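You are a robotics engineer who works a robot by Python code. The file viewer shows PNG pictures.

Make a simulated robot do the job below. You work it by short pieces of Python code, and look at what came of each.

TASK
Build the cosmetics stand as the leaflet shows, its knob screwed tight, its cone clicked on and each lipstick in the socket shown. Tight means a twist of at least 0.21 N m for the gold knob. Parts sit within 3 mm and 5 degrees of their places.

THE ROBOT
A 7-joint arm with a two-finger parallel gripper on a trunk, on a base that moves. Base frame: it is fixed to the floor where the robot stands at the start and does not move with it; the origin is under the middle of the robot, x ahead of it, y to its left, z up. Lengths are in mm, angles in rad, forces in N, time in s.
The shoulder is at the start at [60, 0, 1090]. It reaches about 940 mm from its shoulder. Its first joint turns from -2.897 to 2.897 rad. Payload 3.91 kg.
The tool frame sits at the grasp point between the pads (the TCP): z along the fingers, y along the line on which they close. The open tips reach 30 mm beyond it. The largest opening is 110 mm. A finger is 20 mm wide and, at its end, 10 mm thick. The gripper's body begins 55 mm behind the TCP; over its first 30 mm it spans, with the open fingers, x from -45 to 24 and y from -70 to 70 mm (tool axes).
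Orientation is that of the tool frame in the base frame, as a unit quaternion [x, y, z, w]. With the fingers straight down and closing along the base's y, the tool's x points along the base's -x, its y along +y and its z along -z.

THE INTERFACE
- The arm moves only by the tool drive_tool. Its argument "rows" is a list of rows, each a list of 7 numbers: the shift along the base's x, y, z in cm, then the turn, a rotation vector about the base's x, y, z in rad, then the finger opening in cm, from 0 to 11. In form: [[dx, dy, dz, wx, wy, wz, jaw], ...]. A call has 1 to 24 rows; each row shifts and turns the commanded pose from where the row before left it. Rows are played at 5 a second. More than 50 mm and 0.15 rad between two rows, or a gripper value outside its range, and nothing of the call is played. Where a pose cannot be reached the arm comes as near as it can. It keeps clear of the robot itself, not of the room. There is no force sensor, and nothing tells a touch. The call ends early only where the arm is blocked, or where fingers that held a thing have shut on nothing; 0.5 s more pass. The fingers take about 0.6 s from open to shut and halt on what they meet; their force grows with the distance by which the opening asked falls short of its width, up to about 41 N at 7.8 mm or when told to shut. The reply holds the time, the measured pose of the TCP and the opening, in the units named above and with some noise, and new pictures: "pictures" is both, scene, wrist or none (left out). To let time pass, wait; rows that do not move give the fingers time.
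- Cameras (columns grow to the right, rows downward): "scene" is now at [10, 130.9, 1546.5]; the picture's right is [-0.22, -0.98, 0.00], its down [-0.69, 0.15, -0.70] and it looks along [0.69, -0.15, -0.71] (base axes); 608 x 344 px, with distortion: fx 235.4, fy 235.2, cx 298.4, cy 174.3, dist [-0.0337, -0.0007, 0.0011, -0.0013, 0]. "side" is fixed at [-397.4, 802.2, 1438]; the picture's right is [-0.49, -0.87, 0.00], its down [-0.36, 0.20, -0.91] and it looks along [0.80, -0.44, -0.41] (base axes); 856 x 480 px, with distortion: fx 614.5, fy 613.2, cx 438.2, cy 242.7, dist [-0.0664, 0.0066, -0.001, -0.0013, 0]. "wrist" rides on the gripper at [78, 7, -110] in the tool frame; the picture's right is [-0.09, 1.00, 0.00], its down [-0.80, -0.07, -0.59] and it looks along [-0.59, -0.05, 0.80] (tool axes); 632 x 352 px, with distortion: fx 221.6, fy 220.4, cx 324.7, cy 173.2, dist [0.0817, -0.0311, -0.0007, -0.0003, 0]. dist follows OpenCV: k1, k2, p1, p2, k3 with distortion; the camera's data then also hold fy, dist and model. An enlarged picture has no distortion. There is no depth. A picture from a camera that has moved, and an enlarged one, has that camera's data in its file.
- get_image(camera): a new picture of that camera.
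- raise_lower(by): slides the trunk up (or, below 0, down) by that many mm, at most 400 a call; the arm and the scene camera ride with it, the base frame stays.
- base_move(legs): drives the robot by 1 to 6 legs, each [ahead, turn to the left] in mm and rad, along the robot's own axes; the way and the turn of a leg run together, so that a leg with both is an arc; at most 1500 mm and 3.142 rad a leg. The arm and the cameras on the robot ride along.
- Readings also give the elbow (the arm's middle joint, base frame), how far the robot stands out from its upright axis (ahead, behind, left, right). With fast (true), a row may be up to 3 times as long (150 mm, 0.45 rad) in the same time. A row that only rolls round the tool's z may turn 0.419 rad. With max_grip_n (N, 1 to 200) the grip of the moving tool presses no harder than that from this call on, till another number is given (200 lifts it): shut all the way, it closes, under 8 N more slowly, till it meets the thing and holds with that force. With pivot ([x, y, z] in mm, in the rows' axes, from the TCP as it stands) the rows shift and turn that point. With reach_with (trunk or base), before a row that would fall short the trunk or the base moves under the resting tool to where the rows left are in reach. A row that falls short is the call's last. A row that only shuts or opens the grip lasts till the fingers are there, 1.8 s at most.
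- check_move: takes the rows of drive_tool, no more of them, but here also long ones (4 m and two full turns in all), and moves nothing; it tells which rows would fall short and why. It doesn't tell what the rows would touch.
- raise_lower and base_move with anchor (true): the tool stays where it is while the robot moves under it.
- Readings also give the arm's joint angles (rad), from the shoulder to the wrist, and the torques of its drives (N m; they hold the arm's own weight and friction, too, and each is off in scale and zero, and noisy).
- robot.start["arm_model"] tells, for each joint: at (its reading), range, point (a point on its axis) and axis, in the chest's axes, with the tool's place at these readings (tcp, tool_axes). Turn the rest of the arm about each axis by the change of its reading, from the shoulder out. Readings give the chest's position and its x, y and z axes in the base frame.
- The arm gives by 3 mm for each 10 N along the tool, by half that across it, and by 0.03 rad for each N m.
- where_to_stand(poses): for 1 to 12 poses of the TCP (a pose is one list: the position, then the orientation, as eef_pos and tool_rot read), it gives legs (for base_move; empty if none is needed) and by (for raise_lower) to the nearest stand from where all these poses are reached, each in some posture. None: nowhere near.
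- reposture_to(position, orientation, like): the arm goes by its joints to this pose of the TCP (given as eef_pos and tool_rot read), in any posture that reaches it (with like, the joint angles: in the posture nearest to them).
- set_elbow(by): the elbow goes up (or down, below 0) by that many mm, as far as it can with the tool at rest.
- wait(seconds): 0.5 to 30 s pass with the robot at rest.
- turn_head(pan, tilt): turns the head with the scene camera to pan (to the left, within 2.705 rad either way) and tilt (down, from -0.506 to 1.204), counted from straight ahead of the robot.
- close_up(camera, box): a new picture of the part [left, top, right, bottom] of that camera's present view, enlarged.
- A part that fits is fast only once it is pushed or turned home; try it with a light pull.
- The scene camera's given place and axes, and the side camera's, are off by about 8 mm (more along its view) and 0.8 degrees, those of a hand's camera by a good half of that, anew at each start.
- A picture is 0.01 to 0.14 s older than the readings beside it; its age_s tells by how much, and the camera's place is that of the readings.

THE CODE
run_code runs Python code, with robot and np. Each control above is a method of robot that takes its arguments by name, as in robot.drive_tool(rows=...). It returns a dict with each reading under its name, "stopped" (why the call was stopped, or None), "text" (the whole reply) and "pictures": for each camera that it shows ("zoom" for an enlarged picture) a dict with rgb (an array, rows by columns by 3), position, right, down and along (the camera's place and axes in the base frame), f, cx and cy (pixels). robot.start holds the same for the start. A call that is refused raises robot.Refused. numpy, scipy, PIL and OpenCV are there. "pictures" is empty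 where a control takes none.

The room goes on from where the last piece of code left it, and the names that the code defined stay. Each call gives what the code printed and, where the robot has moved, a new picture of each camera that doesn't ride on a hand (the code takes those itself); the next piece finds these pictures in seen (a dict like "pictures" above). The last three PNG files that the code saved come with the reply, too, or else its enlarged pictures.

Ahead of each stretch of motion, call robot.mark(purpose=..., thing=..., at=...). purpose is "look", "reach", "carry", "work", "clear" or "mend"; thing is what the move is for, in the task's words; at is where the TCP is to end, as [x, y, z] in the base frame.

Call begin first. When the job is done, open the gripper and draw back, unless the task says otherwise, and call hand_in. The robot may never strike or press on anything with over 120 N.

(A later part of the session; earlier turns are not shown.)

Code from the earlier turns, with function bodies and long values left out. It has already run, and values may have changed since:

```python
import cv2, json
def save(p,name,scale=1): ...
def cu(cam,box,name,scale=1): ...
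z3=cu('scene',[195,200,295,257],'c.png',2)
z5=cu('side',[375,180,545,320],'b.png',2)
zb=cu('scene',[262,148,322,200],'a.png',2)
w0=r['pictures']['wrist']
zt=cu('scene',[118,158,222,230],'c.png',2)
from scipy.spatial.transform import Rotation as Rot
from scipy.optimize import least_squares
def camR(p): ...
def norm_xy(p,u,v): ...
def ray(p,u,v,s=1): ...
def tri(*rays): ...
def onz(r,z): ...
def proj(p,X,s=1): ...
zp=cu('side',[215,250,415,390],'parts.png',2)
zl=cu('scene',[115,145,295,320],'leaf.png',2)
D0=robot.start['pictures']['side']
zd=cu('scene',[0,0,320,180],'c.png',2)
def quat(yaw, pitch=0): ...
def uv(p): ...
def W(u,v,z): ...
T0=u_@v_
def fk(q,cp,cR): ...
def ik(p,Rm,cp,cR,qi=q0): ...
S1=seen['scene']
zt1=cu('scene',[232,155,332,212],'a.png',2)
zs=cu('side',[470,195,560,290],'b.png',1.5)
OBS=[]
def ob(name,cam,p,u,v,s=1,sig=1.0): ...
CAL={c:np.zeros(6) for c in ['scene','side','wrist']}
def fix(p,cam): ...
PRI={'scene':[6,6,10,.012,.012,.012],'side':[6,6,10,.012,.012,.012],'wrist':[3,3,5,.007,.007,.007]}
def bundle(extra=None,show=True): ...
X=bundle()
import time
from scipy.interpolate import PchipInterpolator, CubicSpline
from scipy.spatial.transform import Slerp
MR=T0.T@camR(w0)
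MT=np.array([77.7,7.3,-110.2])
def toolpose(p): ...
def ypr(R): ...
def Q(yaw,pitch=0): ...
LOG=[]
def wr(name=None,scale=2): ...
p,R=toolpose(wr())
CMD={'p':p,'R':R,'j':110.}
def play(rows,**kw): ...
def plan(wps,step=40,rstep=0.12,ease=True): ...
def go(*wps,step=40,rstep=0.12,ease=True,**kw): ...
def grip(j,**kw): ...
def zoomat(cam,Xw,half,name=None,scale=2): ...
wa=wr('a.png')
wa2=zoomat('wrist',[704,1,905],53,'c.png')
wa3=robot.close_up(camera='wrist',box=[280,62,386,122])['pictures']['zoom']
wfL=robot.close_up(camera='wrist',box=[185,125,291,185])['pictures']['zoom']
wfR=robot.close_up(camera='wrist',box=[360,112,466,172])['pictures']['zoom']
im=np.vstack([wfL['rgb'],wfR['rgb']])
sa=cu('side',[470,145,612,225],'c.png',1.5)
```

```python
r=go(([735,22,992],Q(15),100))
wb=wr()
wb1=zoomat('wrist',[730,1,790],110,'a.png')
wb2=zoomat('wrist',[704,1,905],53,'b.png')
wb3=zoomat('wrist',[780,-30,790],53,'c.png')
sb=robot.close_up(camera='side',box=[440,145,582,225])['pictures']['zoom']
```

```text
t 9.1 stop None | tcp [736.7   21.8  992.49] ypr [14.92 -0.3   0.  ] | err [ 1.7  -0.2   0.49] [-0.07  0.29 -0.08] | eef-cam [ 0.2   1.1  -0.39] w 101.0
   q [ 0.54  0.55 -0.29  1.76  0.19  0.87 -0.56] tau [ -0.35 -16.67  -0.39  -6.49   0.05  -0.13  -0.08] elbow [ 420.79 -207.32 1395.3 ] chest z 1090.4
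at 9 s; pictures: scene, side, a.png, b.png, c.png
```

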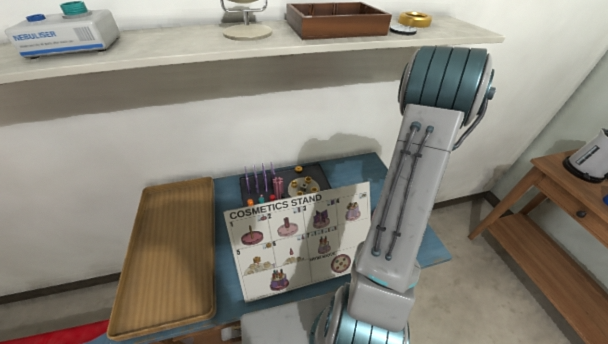

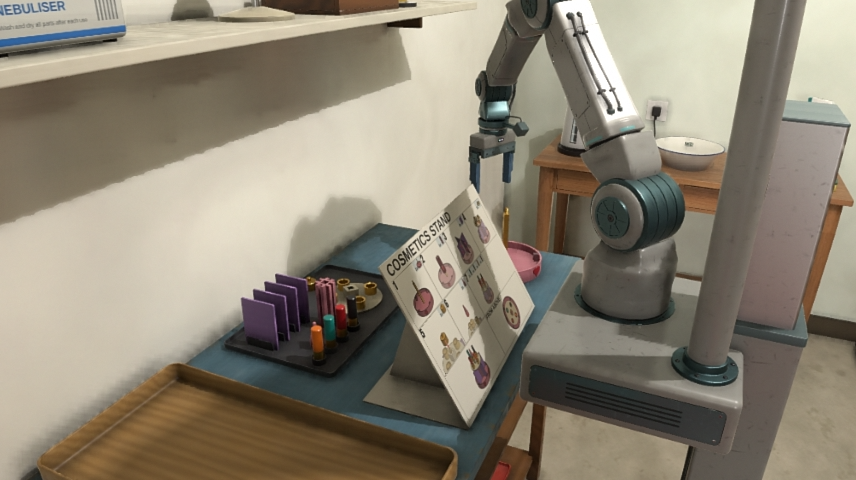

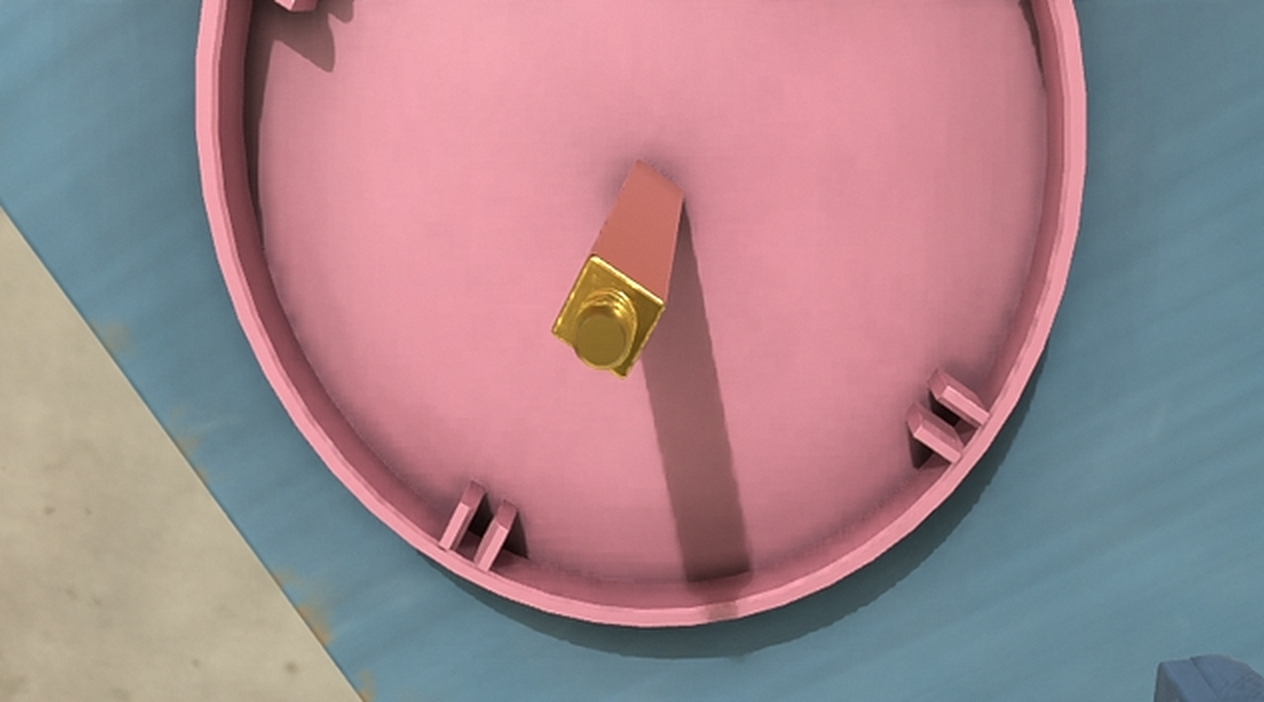

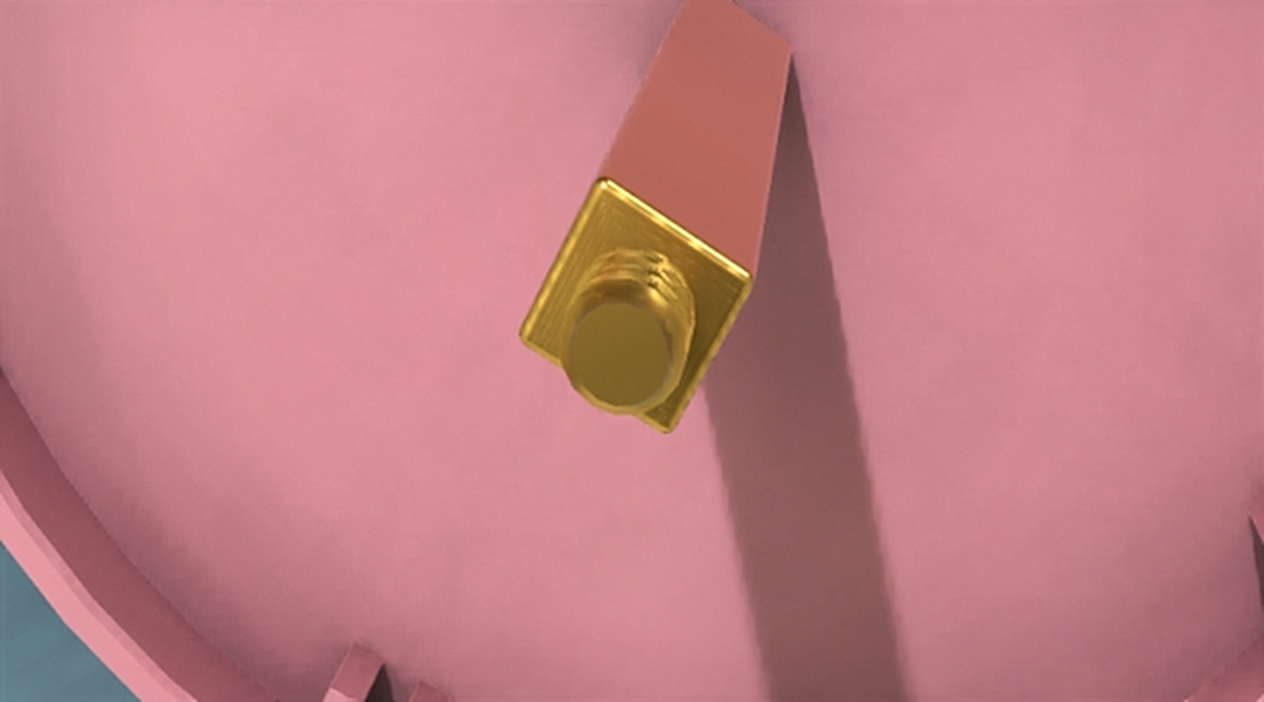

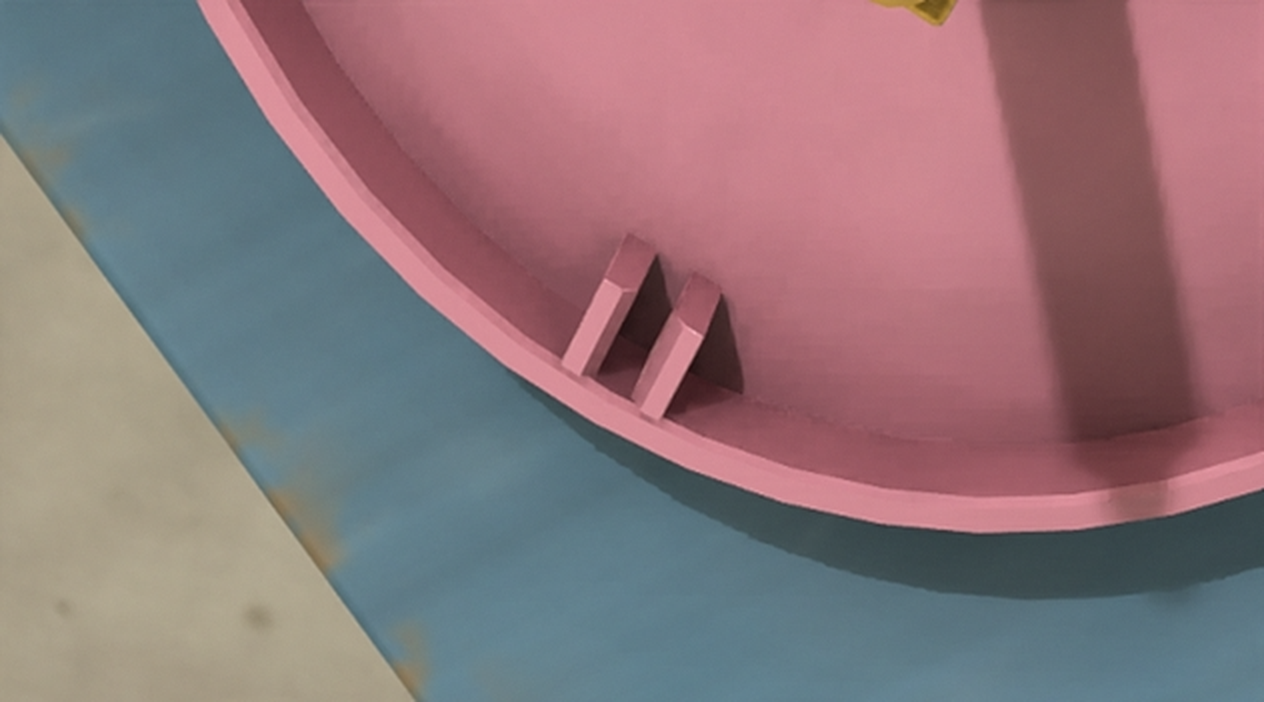

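```python
PAR={};PRIOR={};MO=[]
def par(n,v,sd=None):
    PAR[n]=np.atleast_1d(np.array(v,float))
    if sd is not None: PRIOR[n]=(PAR[n].copy(),np.array(sd,float))
for c in CAL: par('cal_'+c,np.zeros(6),PRI[c]);PAR['cal_'+c]=CAL[c].copy()
def pid(p): return 'pose_%.1f_%.1f_%.1f'%tuple(p['position'])
def rv(v): return cv2.Rodrigues(np.array(v,float))[0]
def reg(p,cam):
    k=pid(p)
    if k not in PAR: par(k,np.zeros(6),{'wrist':[.5]*3+[.0015]*3,'scene':[.7]*3+[.002]*3,'side':[.01]*3+[1e-5]*3}[cam])
    return k
def campose(P,p,cam,R=None):
    e=P.get(pid(p),np.zeros(6));R=rv(e[3:])@(camR(p) if R is None else R);o=np.array(p['position'])+e[:3];c=P['cal_'+cam]
    return o+R@c[:3],R@rv(c[3:])
def tp(P,p):
    e=P.get(pid(p),np.zeros(6));R=rv(e[3:])@camR(p)@MR.T;return np.array(p['position'])+e[:3]-R@MT,R
def fix(p,cam):
    o,R=campose(PAR,p,cam);q=dict(p);q['position']=o;q['right'],q['down'],q['along']=R.T;return q
def mo(tag,fn,cam,p,u,v,s=2,sig=.8):
    k=reg(p,cam);MO.append((tag,fn,cam,{'position':np.array(p['position'],float)},camR(p),norm_xy(p,(u+.5)/s-.5,(v+.5)/s-.5),sig/p['f'],k))
def free(n,x0=None):
    if n not in PAR: par(n,x0)
    return lambda P:P[n]
def intool(p,x):
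    reg(p,'wrist')
    def f(P): t,R=tp(P,p);return t+R@(x(P) if callable(x) else np.array(x,float))
    return f
for n,c,pos,R,q,sg in OBS:
    if n=='post': continue
    p={'position':pos};k=reg(p,c);MO.append((n,free(n,X[n]),c,p,R,q,sg,k))
EXTRA=[]
def solve(show=(),worst=6):
    names=list(PAR);ix=np.r_[0,np.cumsum([len(PAR[n]) for n in names])]
    def f(x):
        P={n:x[ix[i]:ix[i+1]] for i,n in enumerate(names)};cache={};res=[]
        for tag,fn,cam,p,R,q,sg,k in MO:
            if k not in cache: cache[k]=campose(P,p,cam,R)
            o,Rc=cache[k];y=(fn(P)-o)@Rc;res.append((y[:2]/y[2]-q)/sg)
        for n,(m,sd) in PRIOR.items(): res.append((P[n]-m)/sd)
        for e in EXTRA: res.append(np.atleast_1d(e(P)))
        return np.concatenate(res)
    s=least_squares(f,np.concatenate([PAR[n] for n in names]),x_scale='jac',loss='soft_l1',f_scale=2,max_nfev=12,ftol=1e-4)
    sd=np.sqrt(np.abs(np.diag(np.linalg.inv(s.jac.T@s.jac+1e-9*np.eye(len(s.x))))))
    for i,n in enumerate(names):
        PAR[n]=s.x[ix[i]:ix[i+1]].copy()
        if any(n.startswith(a) for a in show):
            k=np.r_[1,1,1,57.3,57.3,57.3] if n[:4] in('cal_','pose') else 1
            print(n,PAR[n]*k,'sd',sd[ix[i]:ix[i+1]]*k)
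    e=np.hypot(s.fun[:2*len(MO):2],s.fun[1:2*len(MO):2]);print('rms',np.sqrt((e**2).mean()),[(MO[i][0],MO[i][2],round(float(e[i]),1)) for i in np.argsort(-e)[:worst]])
def loc(c,yaw,a,b,z):
    t=np.radians(yaw);return np.array([c[0]+a*np.cos(t)-b*np.sin(t),c[1]+a*np.sin(t)+b*np.cos(t),z])
par('B',[704,1,-22]);par('Bz',[770,790,908,921]);par('Bd',[6,74,86,6,2.5]) # floor, rib, square, tip | hp r1 r2 ho hi
def post(sa_,sb_,zi,B='B'): return lambda P:loc(P[B],P[B][2],sa_*P['Bd'][0],sb_*P['Bd'][0],P['Bz'][zi])
def rib(k,ri,hs,zi,B='B'): return lambda P:loc(P[B],P[B][2]+90*k,P['Bd'][ri],np.sign(hs)*P['Bd'][abs(hs)],P['Bz'][zi])
def many(tag,cam,p,L,s=2,sig=.8):
    for i,(fn,u,v) in enumerate(L): mo(f'{tag}{i}',fn,cam,p,u,v,s,sig)
many('wa2_','wrist',wa2,[(post(-1,-1,2),619,286),(post(-1,1,2),733,317),(post(1,-1,2),572,386),(post(0,0,3),667,444),(rib(0,1,-3,1),345,301),(rib(0,1,-3,0),346,236),(rib(0,1,-4,0),371,240),(rib(0,1,4,0),403,250),(rib(0,1,3,0),427,255),(rib(0,1,3,1),431,322),(rib(0,2,-3,1),324,365),(rib(0,2,3,1),405,385)])
many('wa3_','wrist',wa3,[(rib(2,1,3,1),958,179),(rib(2,2,3,1),1002,68),(rib(2,1,-3,1),1061,214),(rib(2,2,-3,1),1106,104),(rib(3,1,-3,1),220,572),(rib(3,2,-3,1),123,545),(rib(3,1,3,1),197,668),(rib(3,2,3,1),103,641),(rib(3,1,-3,0),235,525),(post(-1,-1,0),744,682)])
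many('wfR_','wrist',wfR,[(rib(1,1,3,1),397,314),(rib(1,2,3,1),481,341),(rib(1,1,3,0),376,258),(rib(1,1,-3,1),360,398),(rib(1,2,-3,1),438,417)])
many('wb2_','wrist',wb2,[(post(-1,-1,2),602,174),(post(-1,1,2),755,275),(post(1,1,2),670,436),(post(1,-1,2),517,339),(post(0,0,3),620,353),(post(-1,1,0),792,46)])
many('wb3_','wrist',wb3,[(rib(0,1,-3,0),629,233),(rib(0,1,-4,0),657,249),(rib(0,1,4,0),694,272),(rib(0,1,3,0),721,287),(rib(0,1,-3,1),605,280),(rib(0,1,3,1),702,335),(rib(0,2,-3,1),562,364),(rib(0,2,3,1),659,421)])
many('wb1_','wrist',wb1,[(rib(1,2,3,1),990,412),(rib(1,2,-3,1),955,464),(post(-1,-1,0),638,159)])
many('fL','wrist',wfL,[(intool(wa,[10,-55,30]),665,171),(intool(wa,[-10,-55,30]),759,443)],sig=2)
many('fR','wrist',wfR,[(intool(wa,[10,55,30]),590,170),(intool(wa,[-10,55,30]),547,465)],sig=2)
many('sa','side',sa,[(intool(wa,[10,-55,30]),780,419),(intool(wa,[-10,-55,30]),733,399),(intool(wa,[10,55,30]),425,496),(post(0,0,3),330,562)],1.5,1.2)
mo('zbpost',post(0,0,3),'scene',zb,566,92)
mo('knob',free('knob'),'wrist',wa,1241,343,2,1);mo('hub',free('hub'),'wrist',wa,1237,247,2,1);mo('sockA',free('sockA'),'wrist',wa,1189,297,2,1);mo('sockC',free('sockC'),'wrist',wa,1163,246,2,1);mo('tc',free('tc'),'wrist',wa,416,195,2,1)
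t0=time.time();solve(('cal','B','pose','col','knob','p1','p4','hub'));print(time.time()-t0)
for r_,p_,R_,c_ in LOG:
    x,Rm,_=fk(r_['joint angles'],r_['chest position'],np.array(r_['chest axes']).T);print(c_['p'],np.array(r_['eef_pos'])-c_['p'],p_-c_['p'],x-c_['p'],ypr(Rot.from_matrix(Rm)),ypr(R_),ypr(Rot.from_quat(r_['tool_rot'])))
```

```text
cal_scene [-0.47 12.75 -0.2  -0.27  0.95 -0.18] sd [2.62 3.69 3.24 0.24 0.18 0.17]
cal_side [-3.56 -2.09 -6.32 -0.23  0.22  0.1 ] sd [4.63 4.38 5.92 0.19 0.19 0.15]
cal_wrist [-0.07  0.79  1.61 -0.15  0.09 -0.17] sd [0.75 0.84 1.41 0.11 0.13 0.17]
pose_10.0_130.9_1546.5 [-0.5  -0.04 -0.7   0.02  0.05 -0.02] sd [0.74 0.68 0.79 0.1  0.09 0.09]
knob [826.15 455.81 791.22] sd [2.73 2.16 2.09]
pose_-397.4_802.2_1438.0 [-0. -0. -0.  0.  0. -0.] sd [0.01 0.01 0.01 0.   0.   0.  ]
pose_111.9_170.0_1546.5 [-0.19  0.04 -0.09  0.02  0.01 -0.  ] sd [0.69 0.68 0.68 0.1  0.09 0.09]
col [654.07 473.48 865.29] sd [2.22 2.06 1.83]
p1n [614.48 588.25 863.71] sd [2.31 2.58 1.94]
p4n [681.84 502.71 863.07] sd [2.33 2.2  1.87]
p1f [673.21 633.29 863.12] sd [2.54 2.82 2.03]
p4f [739.61 547.5  863.16] sd [2.6  2.45 1.97]
hub [730.12 391.76 793.32] sd [2.18 1.81 1.88]
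pose_377.2_-138.0_1146.5 [-0.19 -0.   -0.05 -0.01  0.04  0.03] sd [0.5  0.49 0.49 0.08 0.08 0.09]
B [703.75   1.06 -21.94] sd [1.4  0.72 0.21]
Bz [775.72 792.78 903.24 918.05] sd [2.04 1.92 1.34 1.26]
Bd [ 5.96 75.88 87.87  6.37  2.55] sd [0.05 0.51 0.59 0.06 0.11]
pose_552.5_-16.0_1108.8 [-0.07 -0.23  0.58  0.02  0.03 -0.02] sd [0.47 0.43 0.52 0.07 0.08 0.08]
pose_660.3_9.0_1103.1 [ 1.71  0.08  0.03 -0.01  0.16 -0.16] sd [0.86 0.44 0.45 0.07 0.09 0.09]
rms 2.447406572742065 [('fR0', 'wrist', 13.0), ('fR1', 'wrist', 11.6), ('fL0', 'wrist', 10.9), ('fL1', 'wrist', 9.0), ('sa2', 'side', 4.8), ('wfR_0', 'wrist', 4.8)]
1.0584666728973389
[ 630.  -25. 1000.] [-0.1  0.3 -0.5] [-0.38  1.26 -1.77] [-0.3   0.46 -1.33] [ 0.1  -0.41 -0.23] [ 0.02 -0.3  -0.24] [-0.12 -0.34 -0.23]
[735.  22. 992.] [1.9 0.9 0.1] [ 1.7  -0.2   0.49] [2.03 0.25 0.53] [14.88 -0.17 -0.05] [14.92 -0.3   0.  ] [15.06 -0.36 -0.07]
at 9 s; pictures: none, as the robot has not moved
```

```python
MO[:]=[m for m in MO if not (m[0][:2] in('fL','fR') or m[0] in('sa0','sa1','sa2'))]
par('F',[10,55,30],[2,1,2])
def ft(p,sx,sy): return intool(p,lambda P:P['F']*[sx,sy,1])
many('fL','wrist',wfL,[(ft(wa,1,-1),665,171),(ft(wa,-1,-1),759,443)],sig=1.5)
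many('fR','wrist',wfR,[(ft(wa,1,1),590,170),(ft(wa,-1,1),547,465)],sig=1.5)
many('saf','side',sa,[(ft(wa,1,-1),780,419),(ft(wa,-1,-1),733,399),(ft(wa,1,1),425,496)],1.5,1.2)
solve(('cal','B','F','pose','col','knob','p1','p4','hub'),12)
for z in (wfL,wfR,wa2,wa3,wb1,wb2,wb3): print(z['rgb'].shape,z['f'],z['cx'],z['cy'])
```

```text
cal_scene [ 1.27 12.93  1.93 -0.5   0.87 -0.35] sd [2.46 3.56 3.18 0.22 0.18 0.16]
cal_side [-2.33 -3.1  -3.07 -0.33  0.26 -0.4 ] sd [4.26 4.45 5.15 0.19 0.18 0.12]
cal_wrist [-0.71  0.46  3.22  0.46  0.1  -0.1 ] sd [0.26 1.07 1.64 0.09 0.08 0.08]
pose_10.0_130.9_1546.5 [ 0.19 -0.13 -0.14 -0.1  -0.01  0.02] sd [0.69 0.68 0.68 0.1  0.09 0.09]
knob [821.71 453.79 788.69] sd [1.81 1.83 2.48]
pose_-397.4_802.2_1438.0 [ 0.  0.  0. -0.  0. -0.] sd [0.01 0.01 0.01 0.   0.   0.  ]
pose_111.9_170.0_1546.5 [-0.3  -0.05  0.05  0.04  0.06 -0.03] sd [0.7  0.68 0.68 0.1  0.09 0.09]
col [650.33 471.27 863.3 ] sd [1.59 1.73 2.26]
p1n [610.53 585.58 861.44] sd [1.68 2.15 2.3 ]
p4n [677.9  500.48 860.85] sd [1.65 1.85 2.29]
p1f [668.87 630.63 860.45] sd [1.82 2.35 2.35]
p4f [735.31 545.3  860.52] sd [1.83 2.05 2.36]
hub [726.25 389.69 791.5 ] sd [1.41 1.52 2.34]
pose_377.2_-138.0_1146.5 [-0.02  0.02  0.04 -0.   -0.01  0.02] sd [0.49 0.48 0.49 0.08 0.08 0.09]
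B [700.48   0.67 -22.03] sd [0.56 0.41 0.12]
Bz [774.36 791.8  903.54 917.94] sd [2.35 2.28 2.   1.97]
Bd [ 5.89 75.11 87.06  6.31  2.54] sd [0.04 0.35 0.41 0.05 0.11]
pose_552.5_-16.0_1108.8 [ 0.17 -0.15  0.48  0.   -0.    0.01] sd [0.42 0.39 0.48 0.06 0.07 0.07]
pose_660.3_9.0_1103.1 [-0.1   0.21 -0.5   0.01  0.03 -0.07] sd [0.44 0.4  0.49 0.07 0.07 0.08]
F [ 9.65 55.89 29.39] sd [0.11 0.32 1.77]
rms 0.8089107144634498 [('wfR_0', 'wrist', 3.2), ('wfR_2', 'wrist', 2.5), ('wfR_3', 'wrist', 2.3), ('tc', 'wrist', 2.2), ('wa2_0', 'wrist', 2.1), ('wb1_0', 'wrist', 2.1), ('lTL', 'scene', 1.7), ('wfR_1', 'wrist', 1.7), ('shelf', 'scene', 1.6), ('wb2_1', 'wrist', 1.5), ('wa2_4', 'wrist', 1.4), ('wb3_4', 'wrist', 1.4)]
(351, 632, 3) 1295.2 811.4 281.5
(351, 632, 3) 1299.6 -190.7 357.6
(351, 632, 3) 1315.4 162.0 185.5
(351, 632, 3) 1324.6 267.2 655.5
(351, 632, 3) 650.0 356.8 465.6
(351, 632, 3) 1340.7 426.6 786.4
(351, 632, 3) 1331.5 562.0 578.3
at 9 s; pictures: none, as the robot has not moved
```

```python
r=go((W(720,-325,985),Q(27),85),(W(795,-130,950),Q(38),70))
wc=wr('a.png')
wc1=zoomat('wrist',PAR['hub']+[0,0,-5],100,'b.png')
wc2=zoomat('wrist',PAR['col'],53,'c.png')
wc3=zoomat('wrist',PAR['knob'],53)
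wc4=zoomat('wrist',PAR['hub'],53)
wc5=zoomat('wrist',W(880,0,860),110)
wc6=zoomat('wrist',W(750,-10,830),110)
```

```text
t 11.9 stop None | tcp [702.38 393.54 950.4 ] ypr [38.15 -0.47 -0.23] | err [-0.03 -0.85  0.4 ] [-0.47  0.23  0.15] | eef-cam [-0.88 -0.24 -0.5 ] w 70.1
   q [-0.03  0.7  -0.13  1.59  0.1   0.86 -0.17] tau [  0.28 -18.7   -0.07  -6.44   0.11  -0.1   -0.11] elbow [ 509.34  -80.69 1355.  ] chest z 1090.4
at 12 s; pictures: scene, side, a.png, b.png, c.png
```

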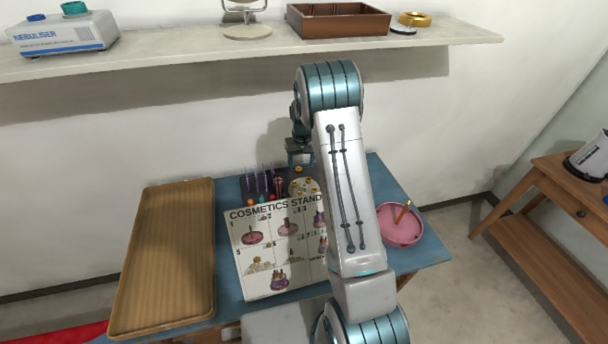

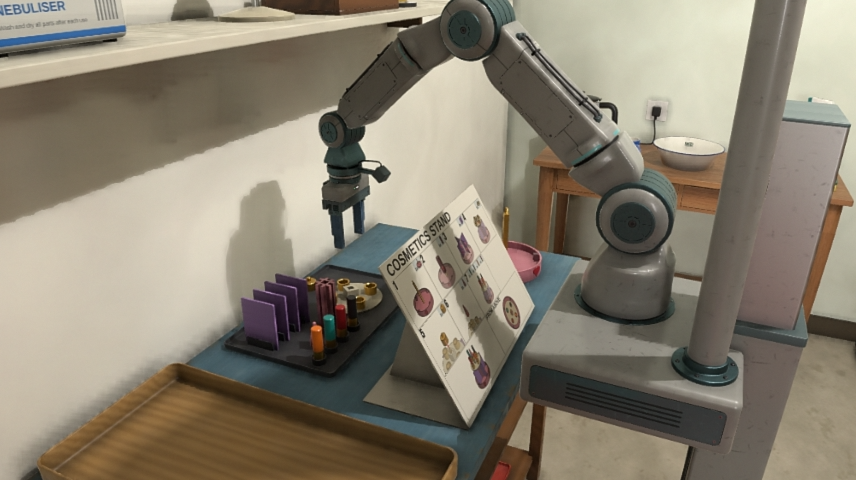

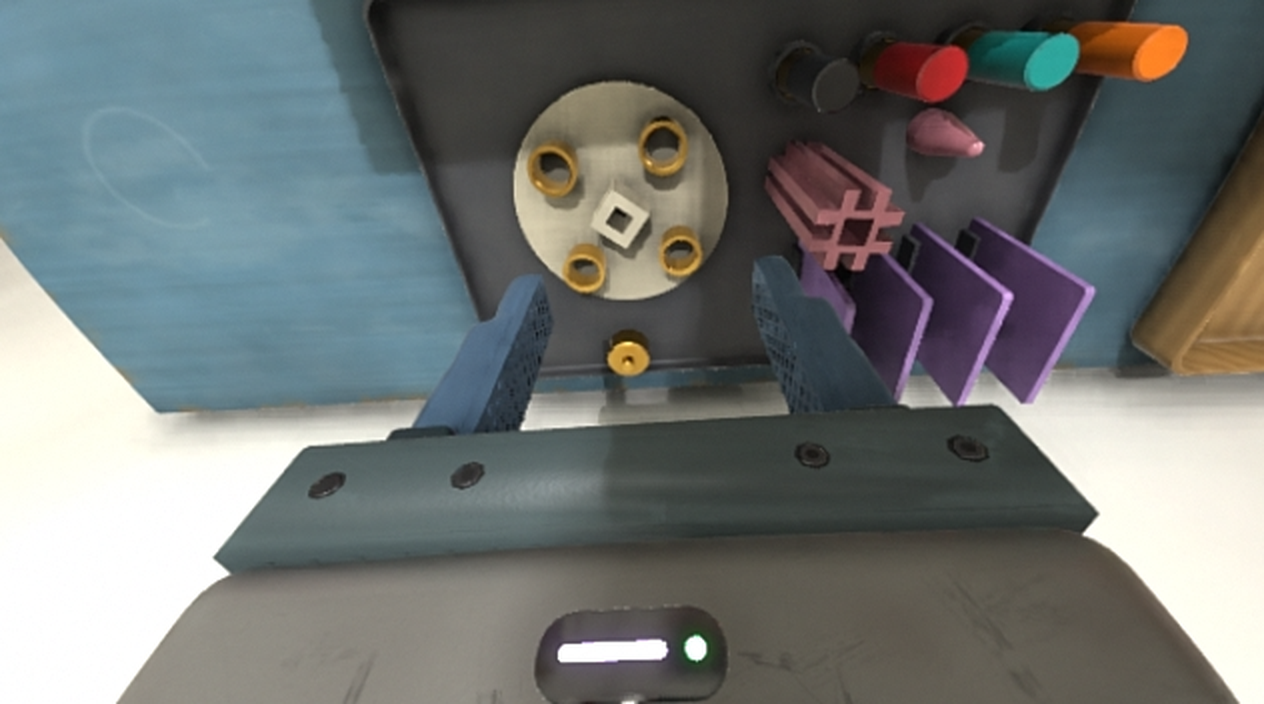

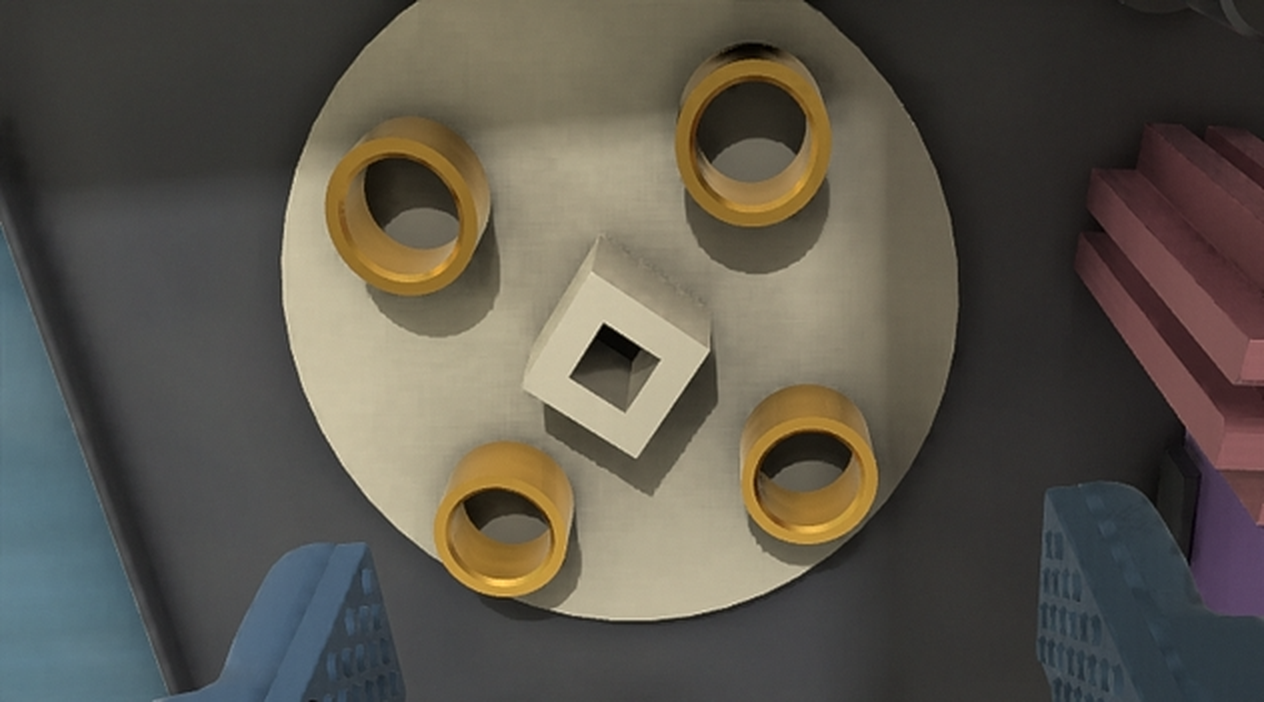

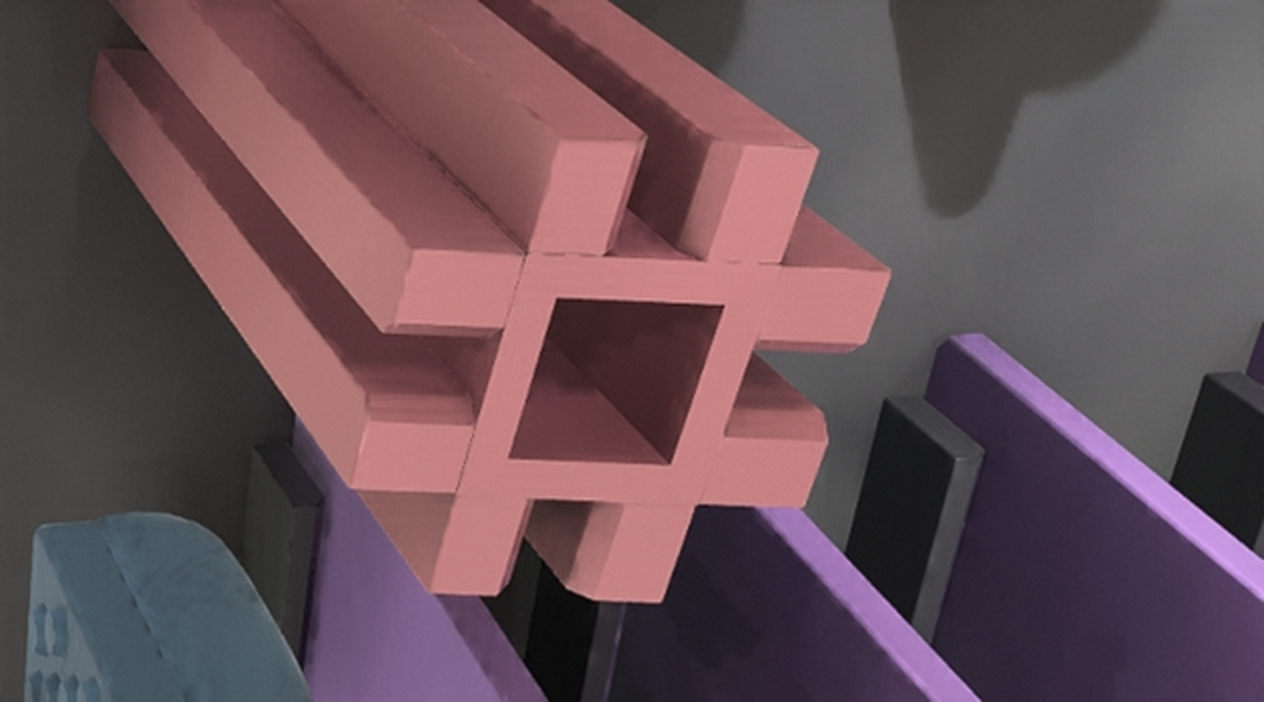

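```python
par('C',[650,471,33]);par('Cz',[765,863]);par('Cd',[6.5,10,19]) # bottom, top | hole core rib
def sq(Bn,dn,zn,ia,ib,zi): return lambda P:loc(P[Bn],P[Bn][2],np.sign(ia)*P[dn][abs(ia)-1],np.sign(ib)*P[dn][abs(ib)-1],P[zn][zi])
def cpt(ia,ib,zi=1): return sq('C','Cd','Cz',ia,ib,zi)
many('wc2_','wrist',wc2,[(cpt(-1,-1),556,298),(cpt(-1,1),724,305),(cpt(1,1),670,464),(cpt(1,-1),509,458),(cpt(-2,-2),527,252),(cpt(-2,2),781,264),(cpt(2,2),701,503),(cpt(2,-2),457,493),(cpt(-3,-2),560,140),(cpt(-3,2),818,149),(cpt(-2,3),891,270),(cpt(2,3),805,506),(cpt(3,2),662,602),(cpt(3,-2),429,593),(cpt(2,-3),350,487),(cpt(-2,-3),413,249),(cpt(2,-3,0),89,119)])
many('wc1c','wrist',wc1,[(cpt(-2,-3,0),1092,169),(cpt(-3,-2,0),1146,124)])
EXTRA.append(lambda P:(P['col']-cpt(0,0)(P))/.2)
par('H',[726,390,0]);par('Hz',[769,791,785]);par('Hd',[6.5,13,46]) # disc top, hub top, socket top
def hpt(ia,ib,zi=1): return sq('H','Hd','Hz',ia,ib,zi)
many('wc1_','wrist',wc1,[(hpt(-2,-2),592,272),(hpt(-2,2),710,349),(hpt(2,2),637,458),(hpt(2,-2),522,386),(hpt(-1,-1),603,323),(hpt(-1,1),661,360),(hpt(1,1),626,413),(hpt(1,-1),569,376),(hpt(-2,-2,0),601,234),(hpt(3,0,2),501,535),(hpt(0,3,2),809,481),(hpt(-3,0,2),753,145),(hpt(0,-3,2),402,219)])
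EXTRA.append(lambda P:np.r_[P['hub']-hpt(0,0)(P),P['sockA']-hpt(3,0,2)(P),P['sockB']-hpt(0,3,2)(P),P['sockC']-hpt(0,-3,2)(P)]/.2)
solve(('cal_w','B','F','C','H','knob'),8)
save(wc3,'a.png',2);save(wc5,'b.png',2);save(wc6,'c.png',2)
```

```text
cal_wrist [-0.65  0.3   3.5   0.45  0.09 -0.06] sd [0.24 1.06 1.6  0.08 0.08 0.07]
knob [822.89 453.34 789.12] sd [1.51 1.02 2.34]
B [700.57   0.54 -22.1 ] sd [0.55 0.39 0.11]
Bz [774.76 792.15 903.6  917.98] sd [2.22 2.16 1.97 1.94]
Bd [ 5.89 74.98 86.91  6.29  2.53] sd [0.04 0.3  0.34 0.05 0.11]
F [ 9.65 55.86 29.61] sd [0.11 0.28 1.75]
C [651.18 470.93  30.89] sd [0.91 0.88 0.16]
Cz [763.95 863.81] sd [2.3  2.03]
Cd [ 6.35  9.51 17.99] sd [0.05 0.06 0.1 ]
H [727.83 389.11  -0.67] sd [0.92 0.68 0.2 ]
Hz [766.69 792.07 785.76] sd [2.55 2.16 2.16]
Hd [ 6.36 13.06 46.33] sd [0.12 0.12 0.23]
rms 0.8307353104656432 [('wfR_0', 'wrist', 3.2), ('wfR_2', 'wrist', 2.5), ('wc2_6', 'wrist', 2.4), ('wfR_3', 'wrist', 2.4), ('tc', 'wrist', 2.2), ('wb1_0', 'wrist', 2.1), ('wa2_0', 'wrist', 2.1), ('wfR_1', 'wrist', 1.7)]
at 12 s; pictures: a.png, b.png, c.png
```

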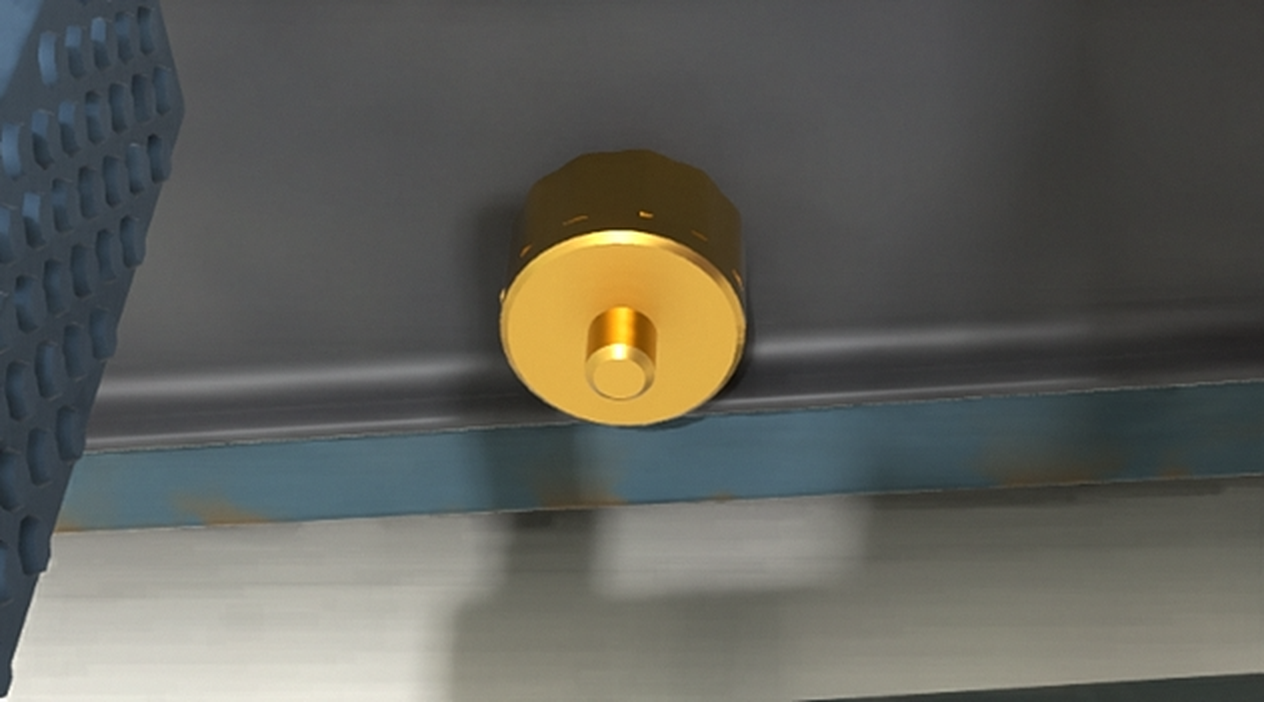

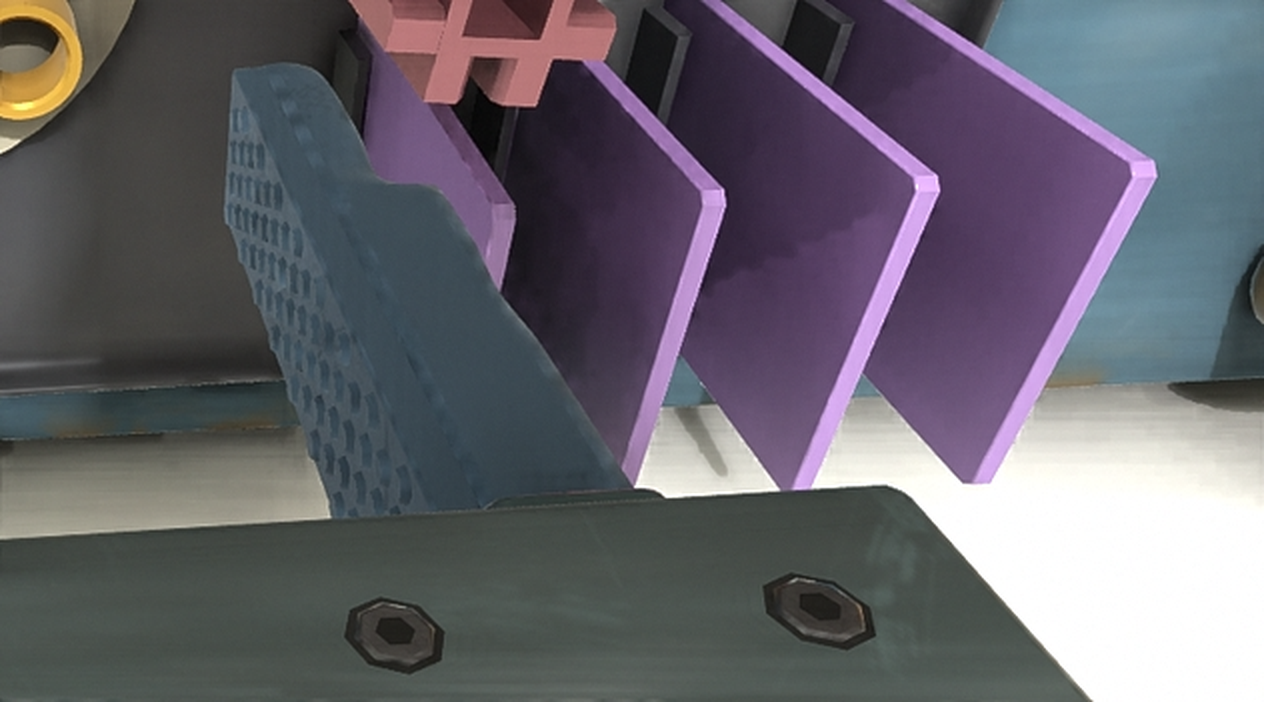

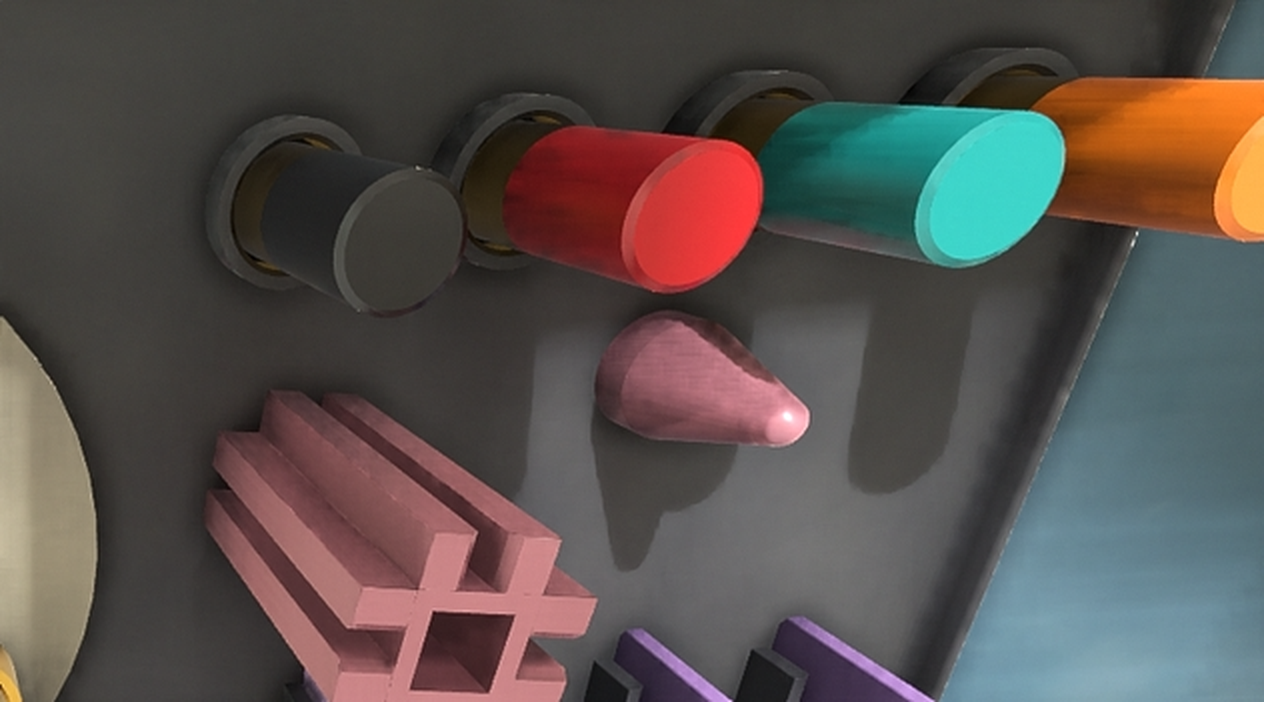

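```python
mo('knob',free('knob'),'wrist',wc3,620,378)
many('wc5_','wrist',wc5,[(free('p1n'),1143,168),(free('p2n'),927,184),(free('p3n'),713,198),(free('p4n'),504,212)],sig=1)
many('wc6_','wrist',wc6,[(free('black'),403,241),(free('red'),698,217),(free('teal'),995,187),(free('cone'),790,424)],sig=1.5)
r=go((W(803,-60,935),Q(32),58),([651.2,470.9,905],Q(30.9),56))
wd=wr('a.png')
wd1=zoomat('wrist',PAR['col'],53,'b.png')
wd2=zoomat('wrist',PAR['hub'],53,'c.png')
wd3=zoomat('wrist',PAR['cone']-[0,0,25],70)
```

```text
t 13.2 stop None | tcp [652.35 469.45 904.11] ypr [31.18 -0.3  -0.08] | err [ 1.15 -1.45 -0.89] [-0.23  0.21  0.28] | eef-cam [ 1.75  1.25 -0.61] w 57.1
   q [-0.21  0.8  -0.16  1.58  0.16  0.79  0.06] tau [  1.05 -20.43  -0.16  -5.54   0.05  -0.03  -0.16] elbow [ 529.72  -27.11 1332.8 ] chest z 1090.1
at 13 s; pictures: scene, side, a.png, b.png, c.png
```

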